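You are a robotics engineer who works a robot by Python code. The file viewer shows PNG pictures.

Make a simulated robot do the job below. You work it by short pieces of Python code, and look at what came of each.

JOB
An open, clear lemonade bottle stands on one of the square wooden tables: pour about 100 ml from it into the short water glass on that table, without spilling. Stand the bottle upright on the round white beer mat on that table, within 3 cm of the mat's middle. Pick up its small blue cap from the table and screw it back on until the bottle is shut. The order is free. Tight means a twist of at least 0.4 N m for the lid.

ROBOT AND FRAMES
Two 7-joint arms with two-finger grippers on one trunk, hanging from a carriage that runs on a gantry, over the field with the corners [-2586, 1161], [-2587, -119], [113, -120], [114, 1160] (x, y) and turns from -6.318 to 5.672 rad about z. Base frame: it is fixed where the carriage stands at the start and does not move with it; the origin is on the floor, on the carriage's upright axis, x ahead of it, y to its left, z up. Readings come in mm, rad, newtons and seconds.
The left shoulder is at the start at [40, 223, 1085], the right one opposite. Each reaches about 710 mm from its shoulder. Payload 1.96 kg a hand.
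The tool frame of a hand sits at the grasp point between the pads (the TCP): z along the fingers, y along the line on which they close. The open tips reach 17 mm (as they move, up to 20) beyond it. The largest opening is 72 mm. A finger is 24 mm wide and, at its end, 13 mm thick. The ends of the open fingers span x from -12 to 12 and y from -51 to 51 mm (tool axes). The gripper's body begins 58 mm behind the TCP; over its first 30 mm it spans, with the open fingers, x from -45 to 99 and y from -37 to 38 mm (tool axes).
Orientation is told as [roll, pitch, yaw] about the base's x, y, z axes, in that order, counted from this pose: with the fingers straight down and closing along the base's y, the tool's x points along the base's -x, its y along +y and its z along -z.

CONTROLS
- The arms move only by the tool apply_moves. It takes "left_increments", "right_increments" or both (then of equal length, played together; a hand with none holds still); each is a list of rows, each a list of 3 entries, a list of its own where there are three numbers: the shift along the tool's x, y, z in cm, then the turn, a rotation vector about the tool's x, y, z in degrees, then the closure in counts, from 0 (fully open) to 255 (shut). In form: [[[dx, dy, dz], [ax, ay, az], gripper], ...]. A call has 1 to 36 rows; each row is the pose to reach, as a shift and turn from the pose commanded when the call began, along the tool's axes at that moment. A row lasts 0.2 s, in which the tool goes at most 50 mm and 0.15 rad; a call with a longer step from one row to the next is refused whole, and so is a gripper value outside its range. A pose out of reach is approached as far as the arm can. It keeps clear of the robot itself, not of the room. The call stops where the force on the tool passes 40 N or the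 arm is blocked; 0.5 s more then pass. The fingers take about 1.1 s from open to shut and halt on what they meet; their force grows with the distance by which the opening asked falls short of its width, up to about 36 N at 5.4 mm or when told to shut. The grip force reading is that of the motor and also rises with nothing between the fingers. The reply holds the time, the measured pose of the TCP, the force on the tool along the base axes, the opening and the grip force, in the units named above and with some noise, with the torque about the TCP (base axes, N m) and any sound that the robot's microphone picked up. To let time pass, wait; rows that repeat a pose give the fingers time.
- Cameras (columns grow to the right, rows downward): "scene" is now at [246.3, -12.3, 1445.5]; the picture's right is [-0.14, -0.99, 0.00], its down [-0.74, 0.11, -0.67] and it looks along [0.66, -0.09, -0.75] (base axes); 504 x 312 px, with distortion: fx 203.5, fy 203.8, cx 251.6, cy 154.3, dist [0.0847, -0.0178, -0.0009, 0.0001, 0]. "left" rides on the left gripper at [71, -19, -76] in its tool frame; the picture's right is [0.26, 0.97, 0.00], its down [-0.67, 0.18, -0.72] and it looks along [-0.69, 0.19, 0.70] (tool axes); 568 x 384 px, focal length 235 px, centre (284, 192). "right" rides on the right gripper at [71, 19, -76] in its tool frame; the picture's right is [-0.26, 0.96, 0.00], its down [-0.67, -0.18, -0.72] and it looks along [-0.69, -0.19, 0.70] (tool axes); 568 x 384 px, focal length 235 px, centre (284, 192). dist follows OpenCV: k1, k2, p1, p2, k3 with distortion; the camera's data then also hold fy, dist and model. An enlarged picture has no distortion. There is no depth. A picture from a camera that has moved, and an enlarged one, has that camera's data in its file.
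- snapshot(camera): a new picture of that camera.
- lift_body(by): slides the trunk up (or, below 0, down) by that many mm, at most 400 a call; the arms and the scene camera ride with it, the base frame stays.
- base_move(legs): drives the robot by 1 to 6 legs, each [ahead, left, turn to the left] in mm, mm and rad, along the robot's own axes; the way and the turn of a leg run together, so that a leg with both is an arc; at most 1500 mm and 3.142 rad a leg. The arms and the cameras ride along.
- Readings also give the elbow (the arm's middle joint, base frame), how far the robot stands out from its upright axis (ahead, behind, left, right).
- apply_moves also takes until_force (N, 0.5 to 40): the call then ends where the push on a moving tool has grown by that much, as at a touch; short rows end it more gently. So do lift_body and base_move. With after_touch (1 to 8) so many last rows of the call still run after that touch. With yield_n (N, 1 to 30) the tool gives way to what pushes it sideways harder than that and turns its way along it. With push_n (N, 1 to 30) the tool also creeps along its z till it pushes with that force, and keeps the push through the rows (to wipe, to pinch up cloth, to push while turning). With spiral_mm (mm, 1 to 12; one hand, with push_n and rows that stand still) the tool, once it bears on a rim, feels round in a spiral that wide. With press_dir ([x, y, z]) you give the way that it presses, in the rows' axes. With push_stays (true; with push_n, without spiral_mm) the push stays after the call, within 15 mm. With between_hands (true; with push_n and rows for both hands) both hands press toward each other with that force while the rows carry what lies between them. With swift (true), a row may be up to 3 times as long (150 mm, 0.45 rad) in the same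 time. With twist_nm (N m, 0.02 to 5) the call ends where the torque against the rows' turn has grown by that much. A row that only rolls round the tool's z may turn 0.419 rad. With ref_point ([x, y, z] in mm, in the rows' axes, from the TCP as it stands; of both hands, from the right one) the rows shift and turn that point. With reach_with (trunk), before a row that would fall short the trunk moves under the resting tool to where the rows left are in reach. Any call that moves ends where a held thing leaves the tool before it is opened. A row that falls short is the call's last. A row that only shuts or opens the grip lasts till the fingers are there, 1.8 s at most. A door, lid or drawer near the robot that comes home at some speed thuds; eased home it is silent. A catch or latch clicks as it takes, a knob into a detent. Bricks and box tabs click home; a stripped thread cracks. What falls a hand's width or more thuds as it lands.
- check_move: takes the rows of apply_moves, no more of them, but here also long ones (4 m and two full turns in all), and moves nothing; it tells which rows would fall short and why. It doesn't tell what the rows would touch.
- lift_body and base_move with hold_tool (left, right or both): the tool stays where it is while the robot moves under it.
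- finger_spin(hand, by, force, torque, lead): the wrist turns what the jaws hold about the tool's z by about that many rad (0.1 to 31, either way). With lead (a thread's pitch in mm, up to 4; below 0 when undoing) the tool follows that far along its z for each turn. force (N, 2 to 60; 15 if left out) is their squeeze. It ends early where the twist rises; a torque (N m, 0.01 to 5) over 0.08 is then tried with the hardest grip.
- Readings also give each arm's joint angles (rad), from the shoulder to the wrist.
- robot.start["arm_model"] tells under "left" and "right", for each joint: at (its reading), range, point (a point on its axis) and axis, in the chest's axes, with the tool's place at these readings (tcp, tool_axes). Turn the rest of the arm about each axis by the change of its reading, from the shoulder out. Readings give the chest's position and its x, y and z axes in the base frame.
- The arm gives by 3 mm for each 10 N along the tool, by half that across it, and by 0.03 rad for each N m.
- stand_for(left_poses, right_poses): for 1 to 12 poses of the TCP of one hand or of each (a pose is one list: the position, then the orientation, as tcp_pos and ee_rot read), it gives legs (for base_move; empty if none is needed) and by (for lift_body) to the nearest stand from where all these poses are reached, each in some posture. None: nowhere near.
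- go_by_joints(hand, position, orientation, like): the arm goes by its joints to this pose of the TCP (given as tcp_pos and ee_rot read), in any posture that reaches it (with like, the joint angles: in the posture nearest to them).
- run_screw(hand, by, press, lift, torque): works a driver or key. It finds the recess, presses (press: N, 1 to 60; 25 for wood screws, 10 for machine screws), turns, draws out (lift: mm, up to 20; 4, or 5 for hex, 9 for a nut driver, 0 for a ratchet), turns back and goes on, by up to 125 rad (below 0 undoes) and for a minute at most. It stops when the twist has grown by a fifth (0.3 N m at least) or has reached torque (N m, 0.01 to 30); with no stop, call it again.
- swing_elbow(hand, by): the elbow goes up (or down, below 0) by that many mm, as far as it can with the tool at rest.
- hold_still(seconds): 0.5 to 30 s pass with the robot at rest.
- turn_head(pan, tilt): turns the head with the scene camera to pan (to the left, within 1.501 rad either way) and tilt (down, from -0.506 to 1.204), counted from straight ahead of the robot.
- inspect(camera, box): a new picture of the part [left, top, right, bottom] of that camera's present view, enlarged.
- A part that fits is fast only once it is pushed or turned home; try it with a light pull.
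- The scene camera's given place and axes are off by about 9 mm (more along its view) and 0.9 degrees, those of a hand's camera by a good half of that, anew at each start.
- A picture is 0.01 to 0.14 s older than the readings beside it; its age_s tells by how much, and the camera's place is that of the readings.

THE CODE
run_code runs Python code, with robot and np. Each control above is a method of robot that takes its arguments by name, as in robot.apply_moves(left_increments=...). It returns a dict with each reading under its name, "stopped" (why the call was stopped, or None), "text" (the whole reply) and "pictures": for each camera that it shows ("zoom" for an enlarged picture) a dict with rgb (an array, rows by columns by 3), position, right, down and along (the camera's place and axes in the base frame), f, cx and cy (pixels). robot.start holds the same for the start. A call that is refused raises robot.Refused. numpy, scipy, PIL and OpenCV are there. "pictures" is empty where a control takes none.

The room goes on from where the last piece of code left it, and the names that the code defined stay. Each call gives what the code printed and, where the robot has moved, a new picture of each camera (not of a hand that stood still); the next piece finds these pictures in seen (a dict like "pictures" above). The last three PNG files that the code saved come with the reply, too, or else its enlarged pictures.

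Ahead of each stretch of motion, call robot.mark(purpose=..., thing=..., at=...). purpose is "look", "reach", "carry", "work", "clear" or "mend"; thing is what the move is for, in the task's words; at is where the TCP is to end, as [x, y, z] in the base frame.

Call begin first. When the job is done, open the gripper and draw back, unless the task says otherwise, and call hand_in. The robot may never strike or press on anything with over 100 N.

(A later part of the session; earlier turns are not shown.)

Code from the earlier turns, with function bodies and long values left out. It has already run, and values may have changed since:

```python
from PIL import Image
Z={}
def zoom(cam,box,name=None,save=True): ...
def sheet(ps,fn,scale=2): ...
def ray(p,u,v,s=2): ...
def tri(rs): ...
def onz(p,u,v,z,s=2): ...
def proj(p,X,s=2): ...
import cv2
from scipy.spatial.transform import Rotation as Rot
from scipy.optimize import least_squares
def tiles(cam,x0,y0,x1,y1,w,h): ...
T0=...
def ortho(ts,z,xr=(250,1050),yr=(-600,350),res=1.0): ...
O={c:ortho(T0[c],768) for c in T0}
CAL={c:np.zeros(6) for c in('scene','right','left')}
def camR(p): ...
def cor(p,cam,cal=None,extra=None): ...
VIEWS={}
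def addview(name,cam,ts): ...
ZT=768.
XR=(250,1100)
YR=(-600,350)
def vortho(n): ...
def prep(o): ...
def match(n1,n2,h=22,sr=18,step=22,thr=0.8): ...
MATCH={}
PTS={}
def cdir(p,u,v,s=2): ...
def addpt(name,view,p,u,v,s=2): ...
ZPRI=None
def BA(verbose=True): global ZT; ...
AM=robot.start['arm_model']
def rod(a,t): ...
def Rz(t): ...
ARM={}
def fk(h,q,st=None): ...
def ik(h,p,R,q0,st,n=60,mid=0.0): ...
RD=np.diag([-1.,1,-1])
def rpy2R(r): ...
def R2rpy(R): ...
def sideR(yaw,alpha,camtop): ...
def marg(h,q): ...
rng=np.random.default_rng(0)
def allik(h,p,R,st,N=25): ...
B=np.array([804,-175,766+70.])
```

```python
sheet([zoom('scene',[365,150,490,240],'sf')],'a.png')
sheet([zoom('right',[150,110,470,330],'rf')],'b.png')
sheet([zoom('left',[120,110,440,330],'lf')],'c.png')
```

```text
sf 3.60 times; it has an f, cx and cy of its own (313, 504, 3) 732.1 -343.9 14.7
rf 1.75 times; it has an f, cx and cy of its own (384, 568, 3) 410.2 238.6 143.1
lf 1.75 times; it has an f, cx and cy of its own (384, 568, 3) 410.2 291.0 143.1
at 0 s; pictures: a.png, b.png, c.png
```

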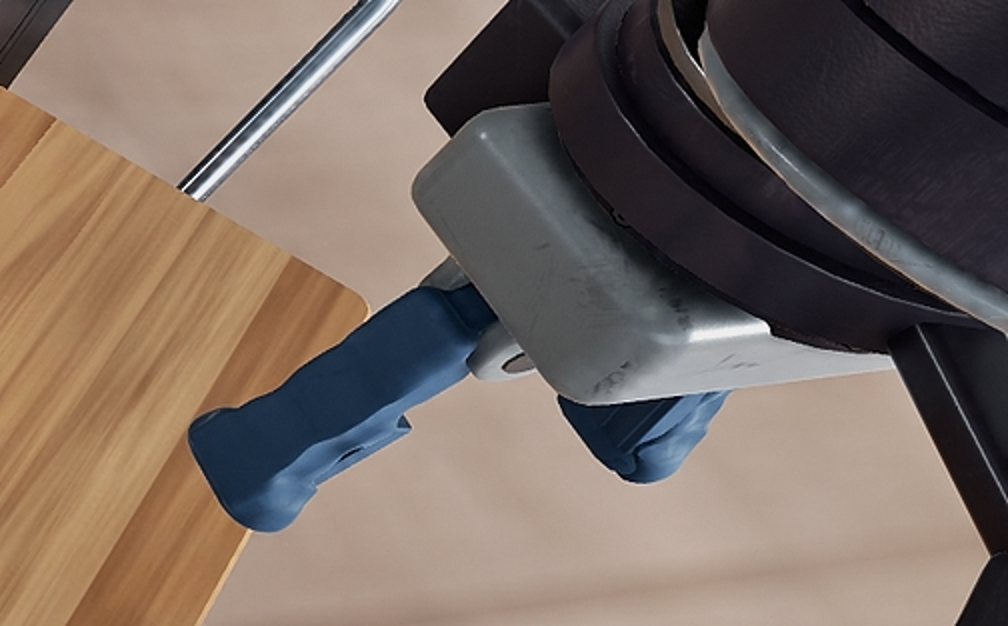

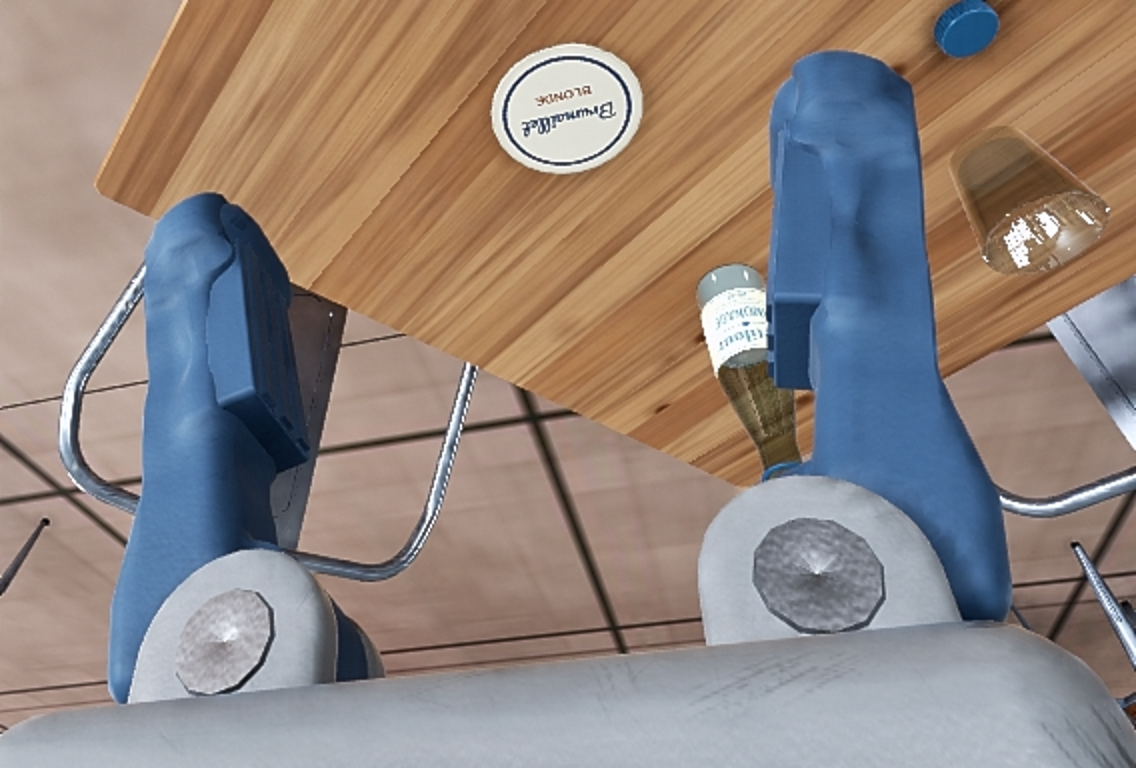

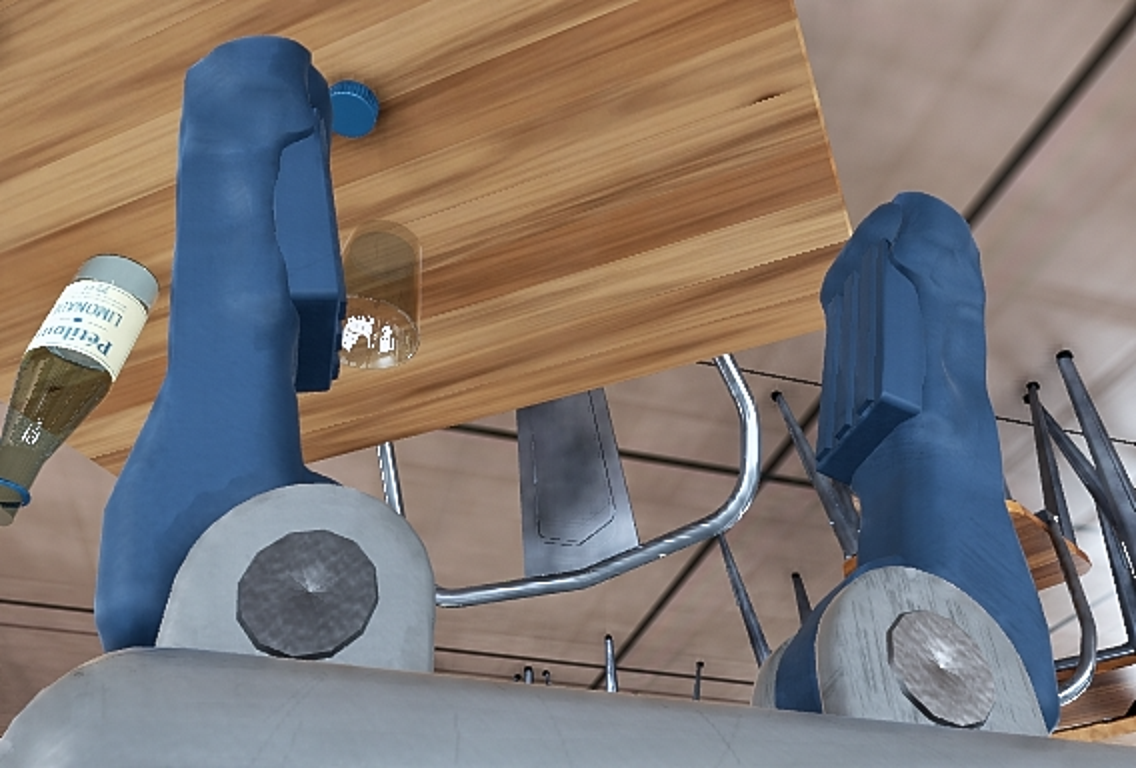

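```python
def intool(p,h,r):
    R=rpy2R(r[h+'_ee_rot']);t=np.array(r[h+'_tcp_pos']);q=dict(p)
    q['position']=R.T@(p['position']-t)
    for k in('right','down','along'):q[k]=R.T@p[k]
    return q
pr=intool(cor(Z['rf'],'right'),'right',robot.start);pl=intool(cor(Z['lf'],'left'),'left',robot.start)
print(pr['position'],pl['position'])
FP={'+pad rear':((775,295),(883,393)),'+pad rear out':((822,297),(920,409)),'+pad rear far':((776,386),(818,470)),'+pad front':((785,125),(890,240)),'+piv':((818,571),(940,662)),
'-piv':((226,638),(311,589)),'-pad rear':((252,389),(338,295)),'-pad rear out':((219,404),(290,296)),'-pad rear far':((307,461),(329,389)),'-pad front':((232,240),(318,112))}
for k,(a,b) in FP.items():print(k,tri([ray(pr,*a),ray(pl,*b)]))
```

```text
[ 72.92  20.09 -76.03] [ 66.63 -20.99 -75.59]
+pad rear (array([  1.92,  33.98, -15.68]), [0.7, 0.7])
+pad rear out (array([  1.93,  38.44, -17.11]), [0.7, 0.7])
+pad rear far (array([-14.32,  33.74, -16.19]), [0.8, 0.8])
+pad front (array([ 3.68, 41.73, 11.12]), [0.2, 0.2])
+piv (array([  3.29,  29.71, -47.07]), [0.9, 0.9])
-piv (array([  1.61, -24.68, -46.32]), [1.0, 1.0])
-pad rear (array([ -0.12, -29.29, -14.12]), [0.8, 0.8])
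-pad rear out (array([ -0.74, -34.02, -15.  ]), [0.8, 0.8])
-pad rear far (array([-16.68, -29.2 , -14.48]), [0.7, 0.7])
-pad front (array([  1.1 , -38.  ,  15.01]), [0.6, 0.6])
at 0 s; pictures: none, as the robot has not moved
```

```python
sheet([zoom('right',[180,160,280,310],'rf1'),zoom('right',[330,130,430,290],'rf2')],'a.png')
sheet([zoom('left',[160,130,260,300],'lf1'),zoom('left',[330,165,430,325],'lf2')],'b.png')
for fn in 'ab':
    im=Image.open(fn+'.png');o=Image.new('RGB',(1200,768));o.paste(im.crop((300,0,900,768)),(0,0));o.paste(im.crop((1436,0,2036,768)),(600,0));o.save(fn+'.png')
```

```text
rf1 2.56 times; it has an f, cx and cy of its own (384, 568, 3) 601.7 422.2 81.9
rf2 2.40 times; it has an f, cx and cy of its own (384, 568, 3) 564.1 53.6 148.8
lf1 2.26 times; it has an f, cx and cy of its own (384, 568, 3) 530.9 451.2 140.0
lf2 2.40 times; it has an f, cx and cy of its own (384, 568, 3) 564.1 53.6 64.8
at 0 s; pictures: a.png, b.png
```

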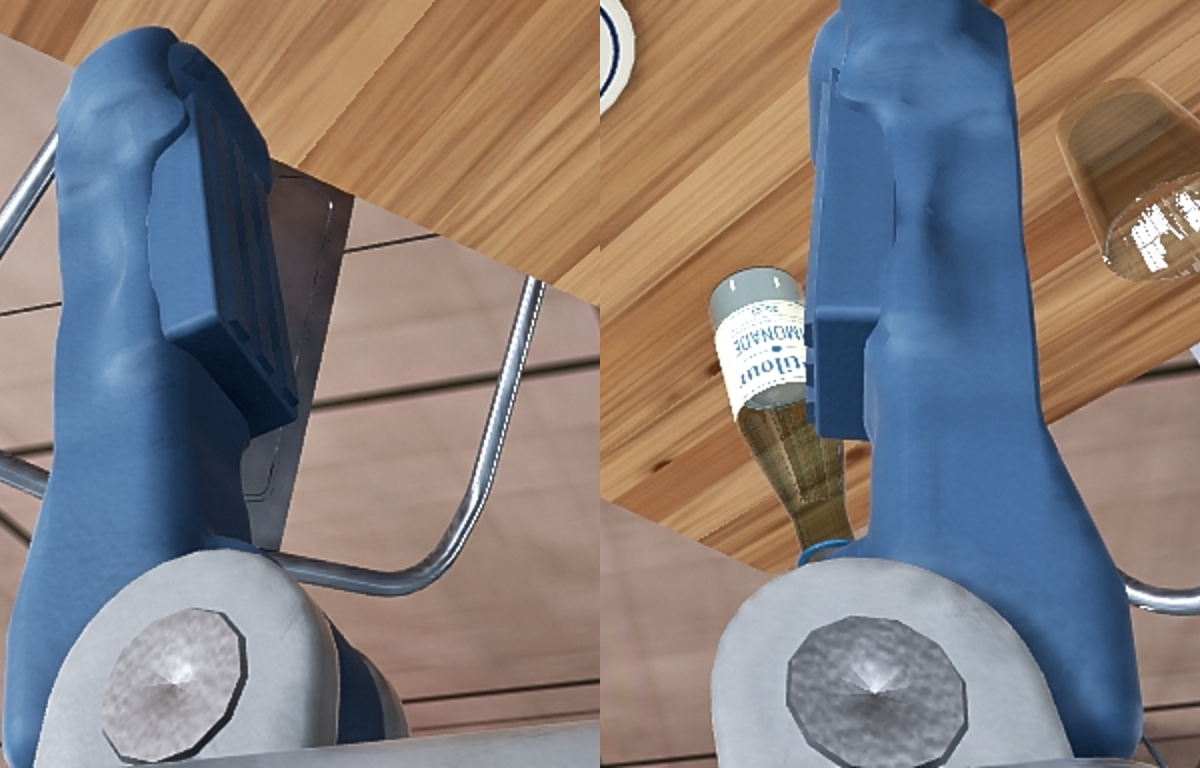

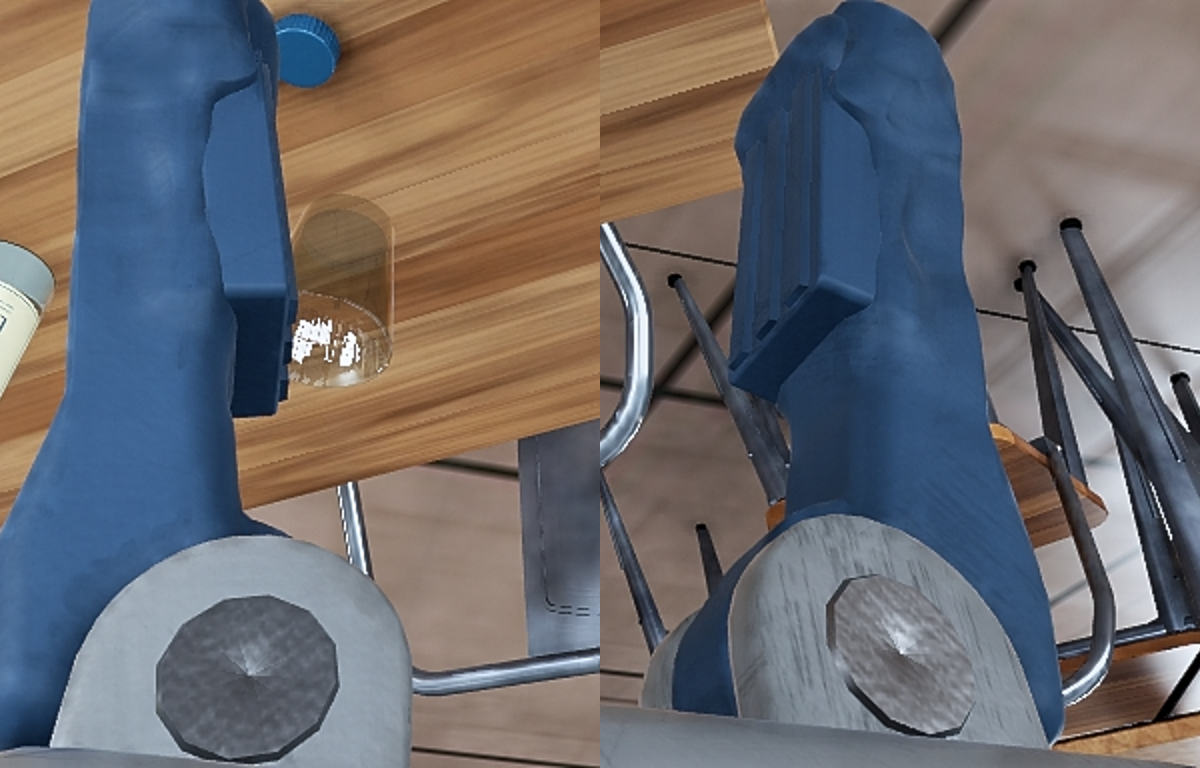

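```python
for i in range(3):
    r=robot.snapshot(camera='right');print(r.keys(),r['pictures']['right']['position'],r['pictures']['right']['along']*100)
for h in('left','right'):
    q=intool(robot.start['pictures'][h],h,robot.start);print(h,q['position'],q['right']*100,q['down']*100,q['along']*100)
```

```text
dict_keys(['stopped', 'text', 'taken', 'pictures']) [ 281.9 -245.7 1239.5] [ 69.   -18.68 -69.94]
dict_keys(['stopped', 'text', 'taken', 'pictures']) [ 281.9 -245.7 1239.5] [ 69.   -18.68 -69.94]
dict_keys(['stopped', 'text', 'taken', 'pictures']) [ 281.9 -245.7 1239.5] [ 69.   -18.68 -69.94]
left [ 71.11 -18.9  -75.09] [26.32 96.47  0.01] [-67.38  18.38 -71.56] [-69.05  18.82  69.85]
right [ 69.5   19.38 -75.68] [-26.22  96.5   -0.  ] [-67.47 -18.33 -71.49] [-69.   -18.75  69.92]
at 0 s; pictures: none, as the robot has not moved
```

```python
NOM={}
for h,s in(('left',1),('right',-1)):
    NOM[h]=dict(position=np.array([70.7,-19.1*s,-75.7]),right=np.array([.2627*s,.9649,0]),down=np.array([-.6742,.1836*s,-.7153]),along=np.array([-.6902,.1879*s,.6988]))
# (hand, zoom, u, v, point index, sx, sy)
FO=[]
for h,z,sy,off,uv in(('right','rf1',-1,300,[(219,314),(297,414),(174,684),(193,95)]),('right','rf2',1,-300,[(816,313),(819,434),(875,694),(835,72)]),('left','lf1',-1,300,[(285,291),(276,413),(249,675),(264,66)]),('left','lf2',1,-300,[(820,281),(730,381),(902,654),(820,70)])):
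    for (u,v),(k,sx,sg) in zip(uv,((0,1,.25),(0,-1,.3),(1,1,.12),(2,1,.5))):FO.append((h,cdir(Z[z],u+off,v),k,np.array([sx,sy,1]),sg))
def fingres(cal,rep=False):
    G={};r=[]
    for h,d,k,s,sg in FO:
        R=camR(NOM[h]);o=NOM[h]['position']+R@cal[h][:3];D=R@Rot.from_rotvec(cal[h][3:]).as_matrix()@d
        G.setdefault(k,[]).append((o*s,D*s,sg))
    for k,g in G.items():
        X,e=tri([(o,d) for o,d,s in g])
        if rep:print('finger',k,X,e)
        for o,d,s in g:r.append(np.cross(X-o,d)/s)
    return np.concatenate(r)
import inspect as _i
def BA(verbose=True):
    global ZT
    cams=list(CAL);vn=list(VIEWS)
    R0={n:camR(VIEWS[n]['ts'][0]) for n in vn}
    def un(x):
        cal={c:x[6*i:6*i+6]*[1,1,1,1e-3,1e-3,1e-3] for i,c in enumerate(cams)}
        ex={n:x[19+6*i:25+6*i]*[1,1,1,1e-3,1e-3,1e-3] for i,n in enumerate(vn)}
        P={}
        for n in vn:
            c=cal[VIEWS[n]['cam']]+ex[n];P[n]=(VIEWS[n]['ts'][0]['position']+R0[n]@c[:3],R0[n]@Rot.from_rotvec(c[3:]).as_matrix())
        return cal,x[18],ex,P
    def res(x,rep=False):
        cal,zt,ex,P=un(x);r=[fingres(cal,rep)]
        for i,c in enumerate(cams):
            s=np.array([4.5,4.5,7,9,9,9])*(1 if c=='scene' else 0.55);r.append(x[6*i:6*i+6]/s)
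        for i,n in enumerate(vn):r.append(x[19+6*i:25+6*i]/VIEWS[n].get('sig',np.array([.6,.6,.6,1,1,1])))
        if ZPRI:r.append([(zt-ZPRI[0])/ZPRI[1]])
        for (a,b),(d1,d2,W) in MATCH.items():
            X=[]
            for n,d in((a,d1),(b,d2)):
                o,R=P[n];D=d@R.T;X.append((o+D*((zt-o[2])/D[:,2:]))[:,:2])
            e=np.einsum('nij,nj->ni',W,X[0]-X[1]).ravel()
            if rep:print(a,b,'med',np.median(abs(e)).round(2))
            r.append(np.sign(e)*np.sqrt(np.log1p(e*e))*0.7)
        for nm,obs in PTS.items():
            rs=[(P[n][0],P[n][1]@d) for n,d in obs];X,e=tri(rs)
            if rep:print(nm,X,e)
            for o,d in rs:r.append(np.cross(X-o,d)/0.4)
        return np.concatenate(r)
    k=np.array([1,1,1,1e3,1e3,1e3])
    x0=np.concatenate([CAL[c]*k for c in cams]+[[ZT]]+[VIEWS[n]['ex']*k for n in vn])
    s=least_squares(res,x0,max_nfev=40)
    cal,ZT,ex,P=un(s.x);CAL.update(cal)
    for n in vn:VIEWS[n]['ex']=ex[n]
    sd=np.sqrt(np.diag(np.linalg.inv(s.jac.T@s.jac)))
    if verbose:
        res(s.x,True);print('ZT',ZT,sd[18])
        for i,c in enumerate(cams):print(c,s.x[6*i:6*i+6],sd[6*i:6*i+6])
PTS.pop('idot')
BA()
```

```text
finger 0 [  7.44  28.61 -20.16] [0.1, 0.2, 0.0, 0.1, 0.2, 0.1, 0.1, 0.0]
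finger 1 [  9.2   24.62 -49.32] [0.0, 0.0, 0.0, 0.0]
finger 2 [ 7.55 36.46  6.61] [0.4, 0.4, 0.7, 0.1]
scene0 right0 med 0.04
scene0 left0 med 0.03
left0 right0 med 0.04
cap [608.59 -20.39 770.13] [0.7, 0.2, 0.5]
ring [ 810.25 -176.66  942.57] [0.2, 0.2]
top [ 811.12 -177.15  956.39] [0.4, 0.4]
ldot [ 781.64 -176.19  827.17] [0.2, 0.3, 0.3]
ZT 758.6633163432183 3.5648480370972497
scene [ -5.66   3.21  -4.96  -2.63  -6.69 -12.88] [1.25 2.13 2.21 3.32 2.09 2.  ]
right [-3.89 -0.3  -1.79 -3.43 -2.54  2.26] [0.21 1.62 2.61 2.33 1.84 1.62]
left [-3.22  1.16  3.32 11.7   4.45 -8.01] [0.21 1.6  2.5  2.15 1.77 1.71]
at 0 s; pictures: none, as the robot has not moved
```

```python
def C(z,view):v=VIEWS[view];return cor(Z[z],v['cam'],extra=v['ex'])
def rz(p,u,v,ax):
    o,d=ray(p,u,v);t=-((o[:2]-ax)@d[:2])/(d[:2]@d[:2]);X=o+t*d
    return np.array([np.cross(np.r_[d[:2],0],np.r_[X[:2]-ax,0])[2]/np.linalg.norm(d[:2]),X[2]-ZT])
def fitcirc(obs,x0,fix={}):
    free=[i for i in range(4) if i not in fix]
    def full(y):
        x=np.array(x0,float);x[free]=y
        for i,v in fix.items():x[i]=v
        return x
    def f(y):
        x=full(y);return [np.linalg.norm(onz(p,u,v,x[2])[:2]-x[:2])-x[3] for p,uv in obs for u,v in uv]
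    s=least_squares(f,np.array(x0,float)[free]);return full(s.x),np.std(s.fun).round(2)
def measure():
    global BX,GX,CX,MX,ring,rim,gb
    sb,lb,sg,rg,lg,rm,sm=C('sb','scene0'),C('lb','left0'),C('sg','scene0'),C('rg','right0'),C('lg','left0'),C('rm','right0'),C('sm','scene0')
    zz=np.array([0,0,ZT,0])
    ring,e=fitcirc([(sb,[(487,72),(533,44),(580,76),(500,53),(565,54)]),(lb,[(280,690),(406,712),(360,732),(310,720),(390,729)])],[810,-177,956,13]);print('mouth',ring-zz,e);BX=ring[:2]
    for p,uv in((lb,[(572,97),(765,155),(495,210),(700,290),(434,310),(654,378),(418,350),(628,420),(395,440),(565,492),(371,535),(485,575),(350,575),(465,607),(292,665),(418,690)]),(sb,[(400,500),(560,520),(412,335),(589,345),(420,300),(588,310),(445,245),(578,245),(476,175),(567,180),(480,150),(569,155)])):
        print([tuple(rz(p,u,v,BX).round(1).tolist()) for u,v in uv])
    fx={0:BX[0],1:BX[1]}
    x,e=fitcirc([(sb,[(428,348),(450,328),(490,319),(530,325),(560,345),(573,366)]),(lb,[(490,293),(520,320),(570,342),(630,351)])],[0,0,830,26],fx);print('liquid',x-zz,e)
    x,e=fitcirc([(sb,[(403,522),(430,551),(480,563),(530,553),(552,530)]),(lb,[(580,85),(630,66),(700,80),(750,118),(763,145)]),(rm,[(695,595),(725,563),(770,551),(820,566)])],[*BX,760,27],{2:ZT+1});print('bottom',x-zz,e)
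    rim,e=fitcirc([(sg,[(333,135),(360,78),(450,41),(520,60),(555,120),(520,190),(440,218),(360,192)]),(rg,[(481,670),(520,595),(600,545),(690,524),(750,540),(770,575),(720,650),(620,706),(540,716)]),(lg,[(520,563),(600,585),(660,640),(668,675),(630,720),(560,734)])],[715,8,850,36]);print('rim',rim-zz,e);GX=rim[:2]
    gb,e=fitcirc([(sg,[(393,268),(415,302),(460,315),(510,298),(530,262),(460,211)]),(rg,[(420,480),(450,428),(530,398),(580,415),(590,440),(470,521),(430,508)]),(lg,[(507,458),(530,424),(580,414),(640,438),(660,475),(590,512)])],[715,8,775,25]);print('glass inner bottom',gb-zz,e)
    for p,uv in((sg,[(338,165),(555,150),(365,240),(545,225),(395,305),(535,290)]),(rg,[(401,475),(565,382),(440,580),(660,460),(480,680),(755,540)])):
        print([tuple(rz(p,u,v,GX).round(1).tolist()) for u,v in uv])
    x,e=fitcirc([(sg,[(534,542),(550,507),(586,495),(622,508),(637,540),(620,574),(585,586),(550,574)]),(rg,[(384,178),(410,128),(470,101),(505,113),(515,140),(490,187),(430,214),(395,204)]),(lg,[(500,93),(550,113),(569,150),(555,185),(515,197),(475,185)])],[605,-20,775,16]);print('cap',x-zz,e);CX=x
    MX=onz(rm,420,232,ZT+2);print('mat',MX,onz(sm,500,315,ZT+2))
measure()
```

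```text
mouth [ 809.52 -176.34  199.39   13.58] 0.3
[(-27.2, 7.8), (27.1, -1.3), (-28.5, 55.2), (28.2, 54.4), (-28.1, 91.9), (27.9, 87.5), (-26.3, 104.8), (26.9, 102.8), (-19.9, 131.0), (21.3, 129.2), (-13.4, 157.2), (13.7, 157.9), (-12.8, 168.7), (13.2, 167.6), (-13.7, 194.0), (12.8, 191.1)]
[(28.1, 2.3), (-28.5, 2.5), (29.0, 85.7), (-28.6, 90.8), (27.4, 102.0), (-26.5, 106.4), (21.1, 127.1), (-20.2, 133.7), (13.8, 157.6), (-14.0, 159.7), (13.4, 167.9), (-13.5, 169.8)]
liquid [ 809.52 -176.34   68.58   27.03] 0.77
bottom [ 811.81 -176.44    1.     27.17] 0.73
rim [724.39  11.99  85.12  36.29] 0.65
glass inner bottom [723.46  11.62   9.25  23.14] 1.24
[(36.4, 75.8), (-35.6, 68.7), (31.9, 31.6), (-30.4, 26.3), (25.4, -10.7), (-25.1, -13.2)]
[(-25.1, -5.4), (25.5, -4.8), (-31.6, 41.1), (31.8, 40.9), (-36.7, 81.9), (37.2, 82.0)]
cap [608.34 -20.62  12.28  16.45] 0.3
mat [ 604.04 -274.12  760.66] [ 605.07 -274.61  760.66]
at 0 s; pictures: none, as the robot has not moved
```

```python
def leg(cur,tgt):
    th=tgt[2]-cur[2];d=(Rz(-cur[2])@np.r_[np.array(tgt[:2])-cur[:2],0])[:2]
    M=np.array([[np.sin(th),-(1-np.cos(th))],[1-np.cos(th),np.sin(th)]])/th if abs(th)>1e-4 else np.eye(2)
    return [*map(float,np.linalg.solve(M,d)),float(th)]
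robot.mark(purpose='reach',thing='lemonade bottle',at=[810,-176,831])
L=robot.base_move(legs=[leg(np.array(robot.start['robot x, y, heading']),[104,-108,0.42])])
print(L['text'])
```

```text
time_s: 1.9
left_tcp_pos: [410.2, 95.0, 1126.5]
left_ee_rot: [0.001, 0.002, 0.42]
left_ft_force: [0.0, 0.2, -0.4]
left_wrist_torque: [-0.02, -0.02, 0.0]
left_gripper_width: 72.1
left_grip_force: 0.1
left_joint angles: [2.876, -0.056, 0.63, 1.524, 0.51, -1.34, 0.124]
left_elbow: [147.1, 122.5, 1329.4]
right_tcp_pos: [533.1, -207.1, 1163.4]
right_ee_rot: [-0.001, -0.002, 0.421]
right_ft_force: [0.4, 0.2, 0.3]
right_wrist_torque: [0.03, 0.01, 0.0]
right_gripper_width: 72.1
right_grip_force: 0.1
right_joint angles: [2.96, 0.136, 0.248, 1.491, 1.22, -1.386, -0.99]
right_elbow: [309.7, -290.0, 1337.6]
trunk travel left (down, up): [-408.0, 432.0]
robot x, y, heading: [102.9, -110.0, 0.422]
stands out: [408.0, 94.0, 282.0, 317.0]
chest position: [102.9, -109.1, 1084.9]
chest axes: [[0.9128, 0.4085, 0.0], [-0.4085, 0.9128, -0.0001], [0.0, 0.0001, 1.0]]
head pan, tilt: [-0.141, 0.841]
at 2 s; pictures: scene, right, left
```

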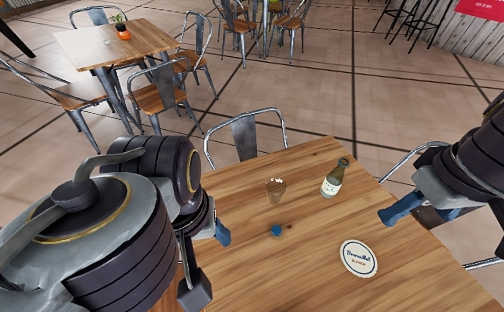

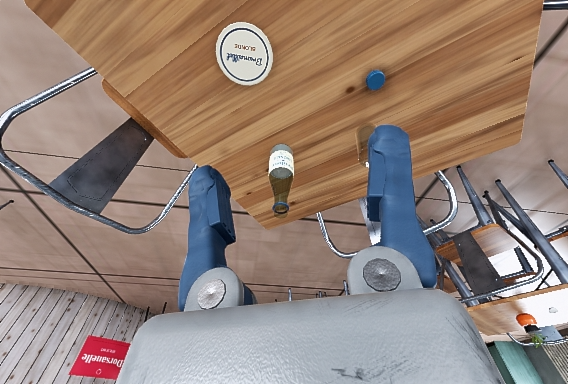

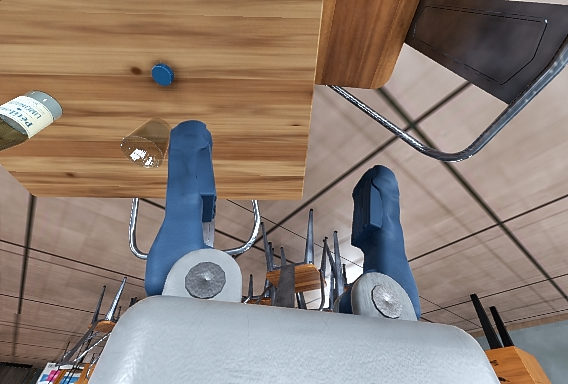

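```python
addview('scene1','scene',tiles('scene',200,135,460,312,126,78));addview('right1','right',tiles('right',40,0,540,230,142,96));addview('left1','left',tiles('left',0,0,320,200,142,96))
for a,b in(('scene1','right1'),('scene1','left1'),('right0','right1'),('left0','left1'),('scene0','scene1')):match(a,b,sr=10)
BA()
sheet([zoom('right',[250,138,315,220],'rb1')],'a.png')
sheet([zoom('scene',[305,150,365,205],'sb1')],'b.png')
sheet([zoom('left',[110,110,185,175],'lg1'),zoom('scene',[250,165,305,215],'sg1')],'c.png')
```

```text
scene1 right1 333
scene1 left1 218
right0 right1 292
left0 left1 163
scene0 scene1 407
finger 0 [  7.43  28.64 -19.78] [0.0, 0.2, 0.1, 0.0, 0.2, 0.2, 0.1, 0.0]
finger 1 [  9.08  24.67 -48.97] [0.0, 0.0, 0.0, 0.0]
finger 2 [ 7.6  36.51  7.03] [0.4, 0.4, 0.8, 0.2]
scene0 right0 med 0.06
scene0 left0 med 0.04
left0 right0 med 0.04
scene1 right1 med 0.12
scene1 left1 med 0.11
right0 right1 med 0.08
left0 left1 med 0.1
scene0 scene1 med 0.1
cap [606.18 -20.48 770.97] [0.7, 0.2, 0.6]
ring [ 808.   -176.1   942.17] [0.2, 0.2]
top [ 808.91 -176.59  955.95] [0.4, 0.4]
ldot [ 778.99 -175.62  827.39] [0.1, 0.2, 0.2]
ZT 759.4867944904931 2.5518873170967207
scene [ -5.76   2.04  -4.4   -6.26  -6.58 -14.51] [0.81 1.62 1.78 1.77 1.63 1.49]
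right [-3.94 -0.3  -1.66 -0.3  -2.35 -0.1 ] [0.17 1.46 1.84 1.33 1.49 1.26]
left [-3.37  1.05  3.5  13.42  5.7  -8.82] [0.17 1.46 1.79 1.32 1.44 1.31]
rb1 4.68 times; it has an f, cx and cy of its own (384, 568, 3) 1100.6 291.0 252.9
sb1 5.74 times; it has an f, cx and cy of its own (313, 504, 3) 1169.1 -218.1 24.4
lg1 5.91 times; it has an f, cx and cy of its own (384, 568, 3) 1388.5 1090.4 484.4
sg1 6.30 times; it has an f, cx and cy of its own (313, 504, 3) 1282.3 89.8 -67.0
at 2 s; pictures: a.png, b.png
```

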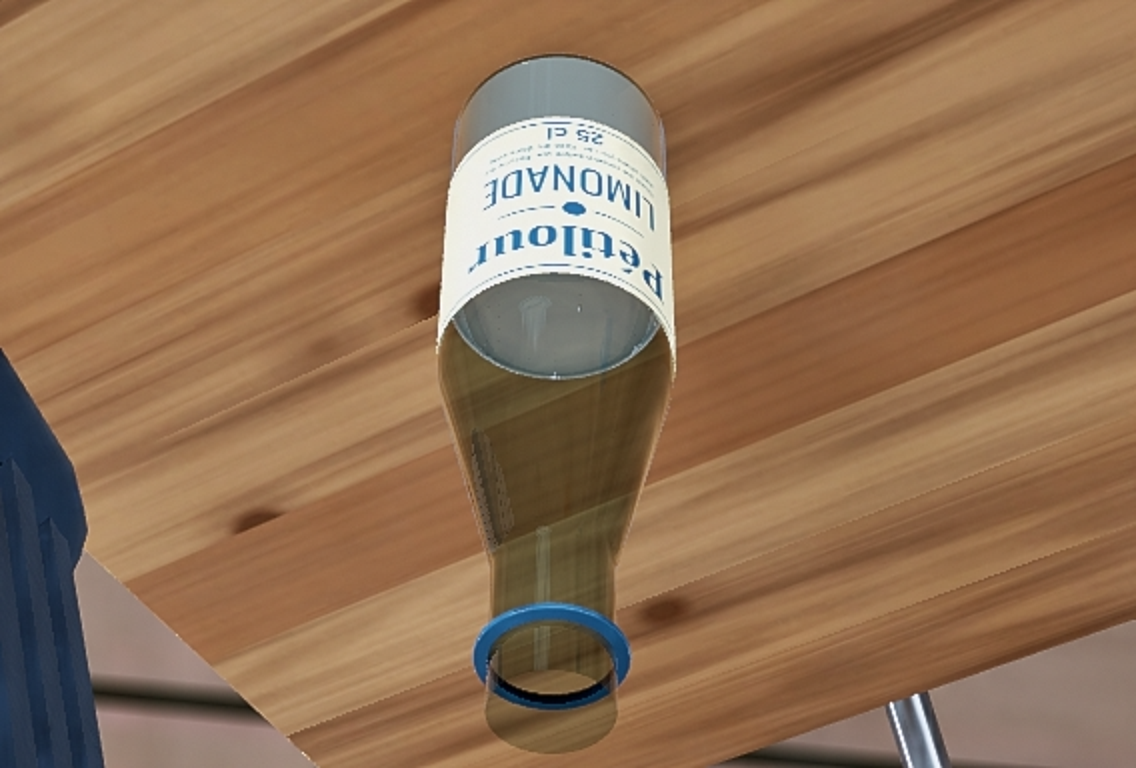

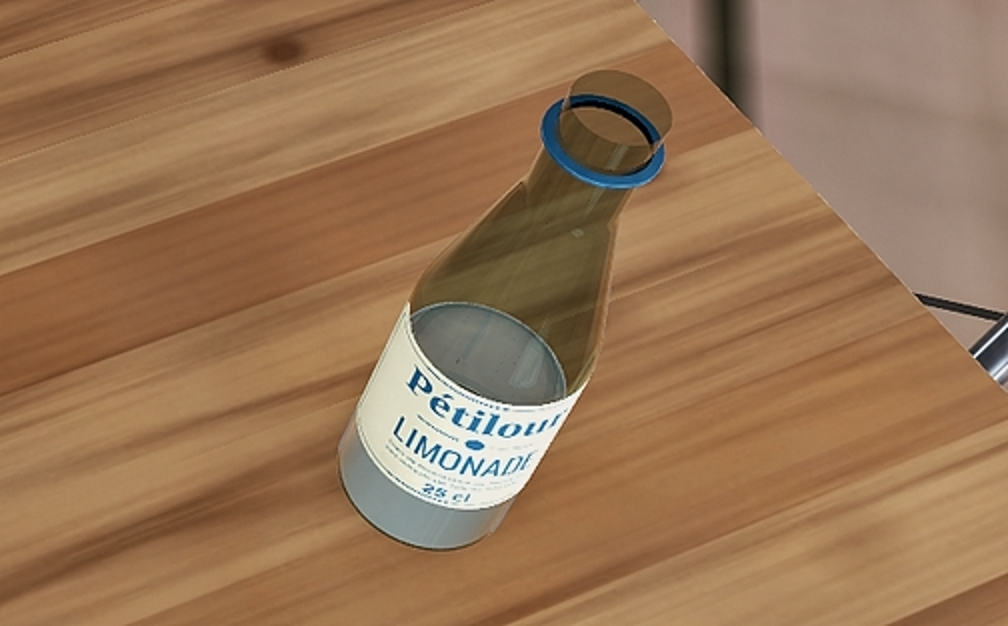

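```python
measure()
rb1,sb1,sb,lb=C('rb1','right1'),C('sb1','scene1'),C('sb','scene0'),C('lb','left0')
zz=np.array([0,0,ZT,0])
mo,e=fitcirc([(sb,[(487,72),(533,44),(580,76),(500,53),(565,54)]),(lb,[(280,690),(406,712),(360,732),(310,720),(390,729)]),(rb1,[(485,711),(552,753),(619,711),(552,670),(505,741),(600,740)]),(sb1,[(566,96),(605,70),(650,81),(673,118),(635,146)])],[810,-177,956,13]);print('mouth',mo-zz,e)
x,e=fitcirc([(sb,[(428,348),(450,328),(490,319),(530,325),(560,345),(573,366)]),(lb,[(490,293),(520,320),(570,342),(630,351)]),(rb1,[(453,322),(490,363),(555,380),(620,364),(660,325)]),(sb1,[(414,320),(460,303),(520,321),(555,355),(566,392)])],[808,-176,830,26],{0:mo[0],1:mo[1]});print('liq',x-zz,e)
print([tuple(rz(rb1,u,v,mo[:2]).round(1).tolist()) for u,v in[(453,135),(666,135),(438,345),(677,350),(442,395),(672,398),(493,560),(615,560),(473,657),(631,657)]])
BX=mo[:2];HB=mo[2]-ZT
def pose(h,r=None):
    r=r or L;return np.array(r[h+'_tcp_pos'],float),rpy2R(r[h+'_ee_rot'])
def stand(r=None):
    r=r or L;return [r['chest position'][0],r['chest position'][1],r['robot x, y, heading'][2],r['chest position'][2]]
def rows(p0,R0,path):
    return [[(R0.T@(p-p0)/10).tolist(),np.degrees(Rot.from_matrix(R0.T@R).as_rotvec()).tolist(),int(g)] for p,R,g in path]
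def ease(n,a=0.2):
    t=(np.arange(n)+0.5)/n;v=np.minimum(1,np.minimum(t,1-t)/a);return np.cumsum(v)/v.sum()
def bez(P,s):
    P=[np.array(p,float) for p in P]
    while len(P)>1:P=[a*(1-s)+b*s for a,b in zip(P,P[1:])]
    return P[0]
def steps(p0,R0,path):
    d=[];
    for p,R,g in path:d.append((np.linalg.norm(p-p0),Rot.from_matrix(R0.T@R).magnitude()));p0,R0=p,R
    return np.max(d,0).round(3).tolist()
def sim(h,path,q=None,st=None,every=3):
    q=np.array(L[h+'_joint angles']) if q is None else q;st=st or stand()
    for i,(p,R,g) in enumerate(path):
        q,e=ik(h,p,R,q,st,mid=0.01)
        if i%every==0 or i==len(path)-1 or e>0.01:print(i,p.round(0),q,round(e,3),fk(h,q,st)[2][3].round(0))
    return q
yawB=np.arctan2(BX[0]-GX[0],GX[1]-BX[1]);AL=np.radians(5);HG=72
RG=sideR(yawB,AL,True);PG=np.r_[BX,ZT+HG]+RG[:,2]*2
p0,R0=pose('right');y0=L['right_ee_rot'][2]
pre=PG-RG[:,2]*85
path=[(bez([p0,p0+[110,-10,-90],pre+[-25,-10,110],pre],s),sideR(y0+(yawB-y0)*s,np.pi/2+(AL-np.pi/2)*s,False)@Rz(np.pi*s),0) for s in ease(29,0.15)]
print(yawB,pre,steps(p0,R0,path));sim('right',path)
print(robot.check_move(right_increments=rows(p0,R0,path))['text'])
```

```text
mouth [ 807.32 -175.79  198.08   13.54] 0.31
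[(-27.4, 6.8), (26.8, -2.4), (-28.7, 54.1), (27.9, 53.2), (-28.2, 90.9), (27.7, 86.3), (-26.4, 103.7), (26.7, 101.6), (-19.9, 129.9), (21.1, 128.0), (-13.4, 156.0), (13.6, 156.7), (-12.9, 167.5), (13.1, 166.3), (-13.7, 192.7), (12.7, 189.8)]
[(27.8, 0.8), (-28.6, 1.2), (28.9, 84.3), (-28.6, 89.6), (27.3, 100.7), (-26.5, 105.2), (21.0, 125.8), (-20.2, 132.5), (13.7, 156.3), (-13.9, 158.5), (13.4, 166.6), (-13.4, 168.6)]
liquid [ 807.32 -175.79   67.52   26.79] 0.7
bottom [ 808.52 -175.74    1.     27.14] 0.66
rim [721.64  11.92  84.74  36.11] 0.64
glass inner bottom [720.47  11.52   9.15  23.04] 1.26
[(36.2, 75.5), (-35.5, 68.4), (31.7, 31.2), (-30.3, 25.9), (25.2, -11.2), (-25.1, -13.7)]
[(-24.9, -5.7), (25.6, -5.0), (-31.5, 40.7), (31.8, 40.7), (-36.6, 81.5), (37.1, 81.8)]
cap [605.92 -20.7   12.31  16.39] 0.31
mat [ 601.98 -273.55  761.49] [ 602.99 -274.01  761.49]
mouth [ 807.13 -175.71  198.1    13.67] 0.38
liq [ 807.13 -175.71   67.9    26.66] 0.63
[(-28.1, 4.8), (28.4, 3.3), (-28.2, 88.4), (28.8, 89.0), (-26.5, 105.5), (27.2, 105.5), (-13.1, 156.3), (13.4, 155.8), (-16.4, 184.1), (16.5, 183.6)]
0.42750658891591553 [ 731.89 -209.99  838.72] [17.009, 0.141]
0 [ 535. -207. 1162.] [ 2.96  0.15  0.26  1.49  1.22 -1.37 -0.97] 0.0 [ 311. -294. 1334.]
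3 [ 557. -209. 1143.] [ 2.93  0.34  0.43  1.55  1.24 -1.11 -0.64] 0.0 [ 333. -333. 1323.]
6 [ 593. -212. 1107.] [ 2.87  0.59  0.58  1.69  1.19 -0.74 -0.12] 0.0 [ 360. -382. 1296.]
9 [ 624. -214. 1069.] [ 2.8   0.78  0.63  1.82  1.1  -0.4   0.32] 0.0 [ 381. -417. 1262.]
12 [ 652. -216. 1029.] [ 2.69  0.96  0.65  1.93  0.99 -0.07  0.67] 0.0 [ 397. -444. 1222.]
15 [ 676. -216.  988.] [2.53 1.12 0.67 1.99 0.8  0.24 0.93] 0.0 [ 408. -465. 1178.]
18 [ 696. -216.  946.] [2.29 1.23 0.67 1.99 0.44 0.47 1.07] 0.0 [ 412. -478. 1136.]
21 [ 713. -214.  905.] [ 1.98  1.22  0.65  1.9  -0.13  0.57  1.16] 0.0 [ 424. -471. 1106.]
24 [ 726. -212.  864.] [ 1.6   1.08  0.67  1.69 -0.68  0.56  1.38] 0.0 [ 448. -441. 1068.]
27 [ 732. -210.  840.] [ 1.39  0.97  0.73  1.5  -0.91  0.55  1.56] 0.0 [ 457. -419. 1035.]
28 [ 732. -210.  839.] [ 1.37  0.96  0.74  1.48 -0.92  0.54  1.58] 0.0 [ 457. -417. 1032.]
every row is in reach
at 2 s; pictures: scene
```

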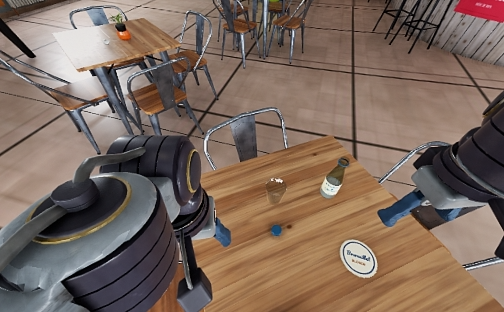

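```python
CMD={h:pose(h) for h in('left','right')}
def brief(r,hs=('right',)):
    print('t',r['time_s'],'stopped',r['stopped'],'chest',r['chest position'])
    for h in hs:
        for k in('tcp_pos','ee_rot','ft_force','wrist_torque','gripper_width','grip_force','joint angles'):print(' ',h,k,r.get(h+'_'+k))
    for ln in r['text'].split('\n'):
        if ln.split(':')[0] not in robot.start:print('  >',ln)
def move(right=None,left=None,**kw):
    global L
    a={}
    if right:a['right_increments']=rows(*CMD['right'],right)
    if left:a['left_increments']=rows(*CMD['left'],left)
    r=robot.apply_moves(**a,**kw);L={**L,**r}
    for h,pt in(('right',right),('left',left)):
        if pt:CMD[h]=pose(h) if (r['stopped'] or 'push_n' in kw or 'yield_n' in kw) else pt[-1][:2]
    brief(L,[h for h,pt in(('right',right),('left',left)) if pt]);return r
robot.mark(purpose='reach',thing='lemonade bottle',at=PG.round().tolist())
r=move(right=path)
```

```text
t 8.1 stopped None chest [103.2, -109.2, 1084.9]
  right tcp_pos [729.6, -212.2, 838.8]
  right ee_rot [-0.017, 1.48, -2.726]
  right ft_force [-0.4, -0.8, 0.6]
  right wrist_torque [0.01, 0.03, 0.01]
  right gripper_width 72.1
  right grip_force 0.0
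  right joint angles [1.401, 0.948, 0.674, 1.484, -0.944, 0.562, 1.602]
  > right joints allow a turn about the tool's z of: [1.571, -6.283]
at 8 s; pictures: scene, right
```

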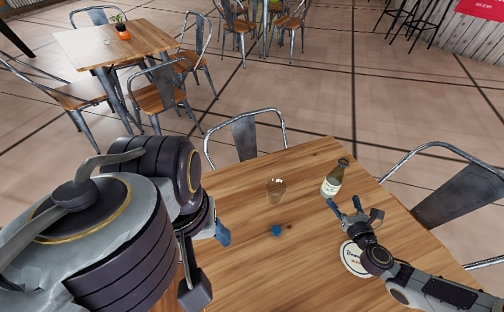

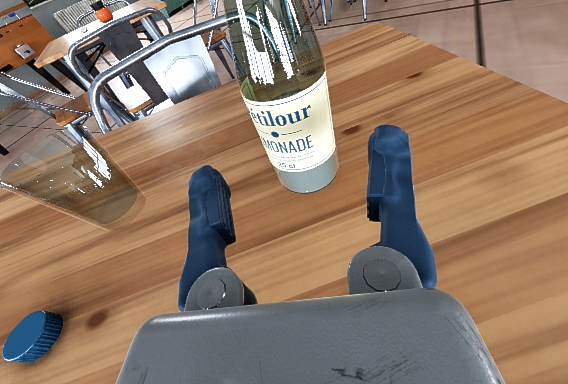

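```python
addview('right2','right',tiles('right',0,20,568,384,190,128))
for a,b in(('right1','right2'),('scene1','right2')):match(a,b,sr=10,h=16,step=14,thr=0.7)
addpt('ldot','right1',Z['rb1'],574,208);addpt('ldot','scene1',Z['sb1'],475,445)
sheet([zoom('right',[225,60,355,200],'rb2')],'a.png')
sheet([zoom('right',[0,115,170,235],'rg2')],'b.png')
sheet([zoom('right',[0,295,115,373],'rc2')],'c.png')
```

```text
right1 right2 260
scene1 right2 265
rb2 2.74 times; it has an f, cx and cy of its own (384, 568, 3) 644.7 267.5 362.1
rg2 3.20 times; it has an f, cx and cy of its own (384, 568, 3) 752.1 908.8 246.4
rc2 4.92 times; it has an f, cx and cy of its own (384, 568, 3) 1157.1 1398.2 -507.1
at 8 s; pictures: a.png, b.png, c.png
```

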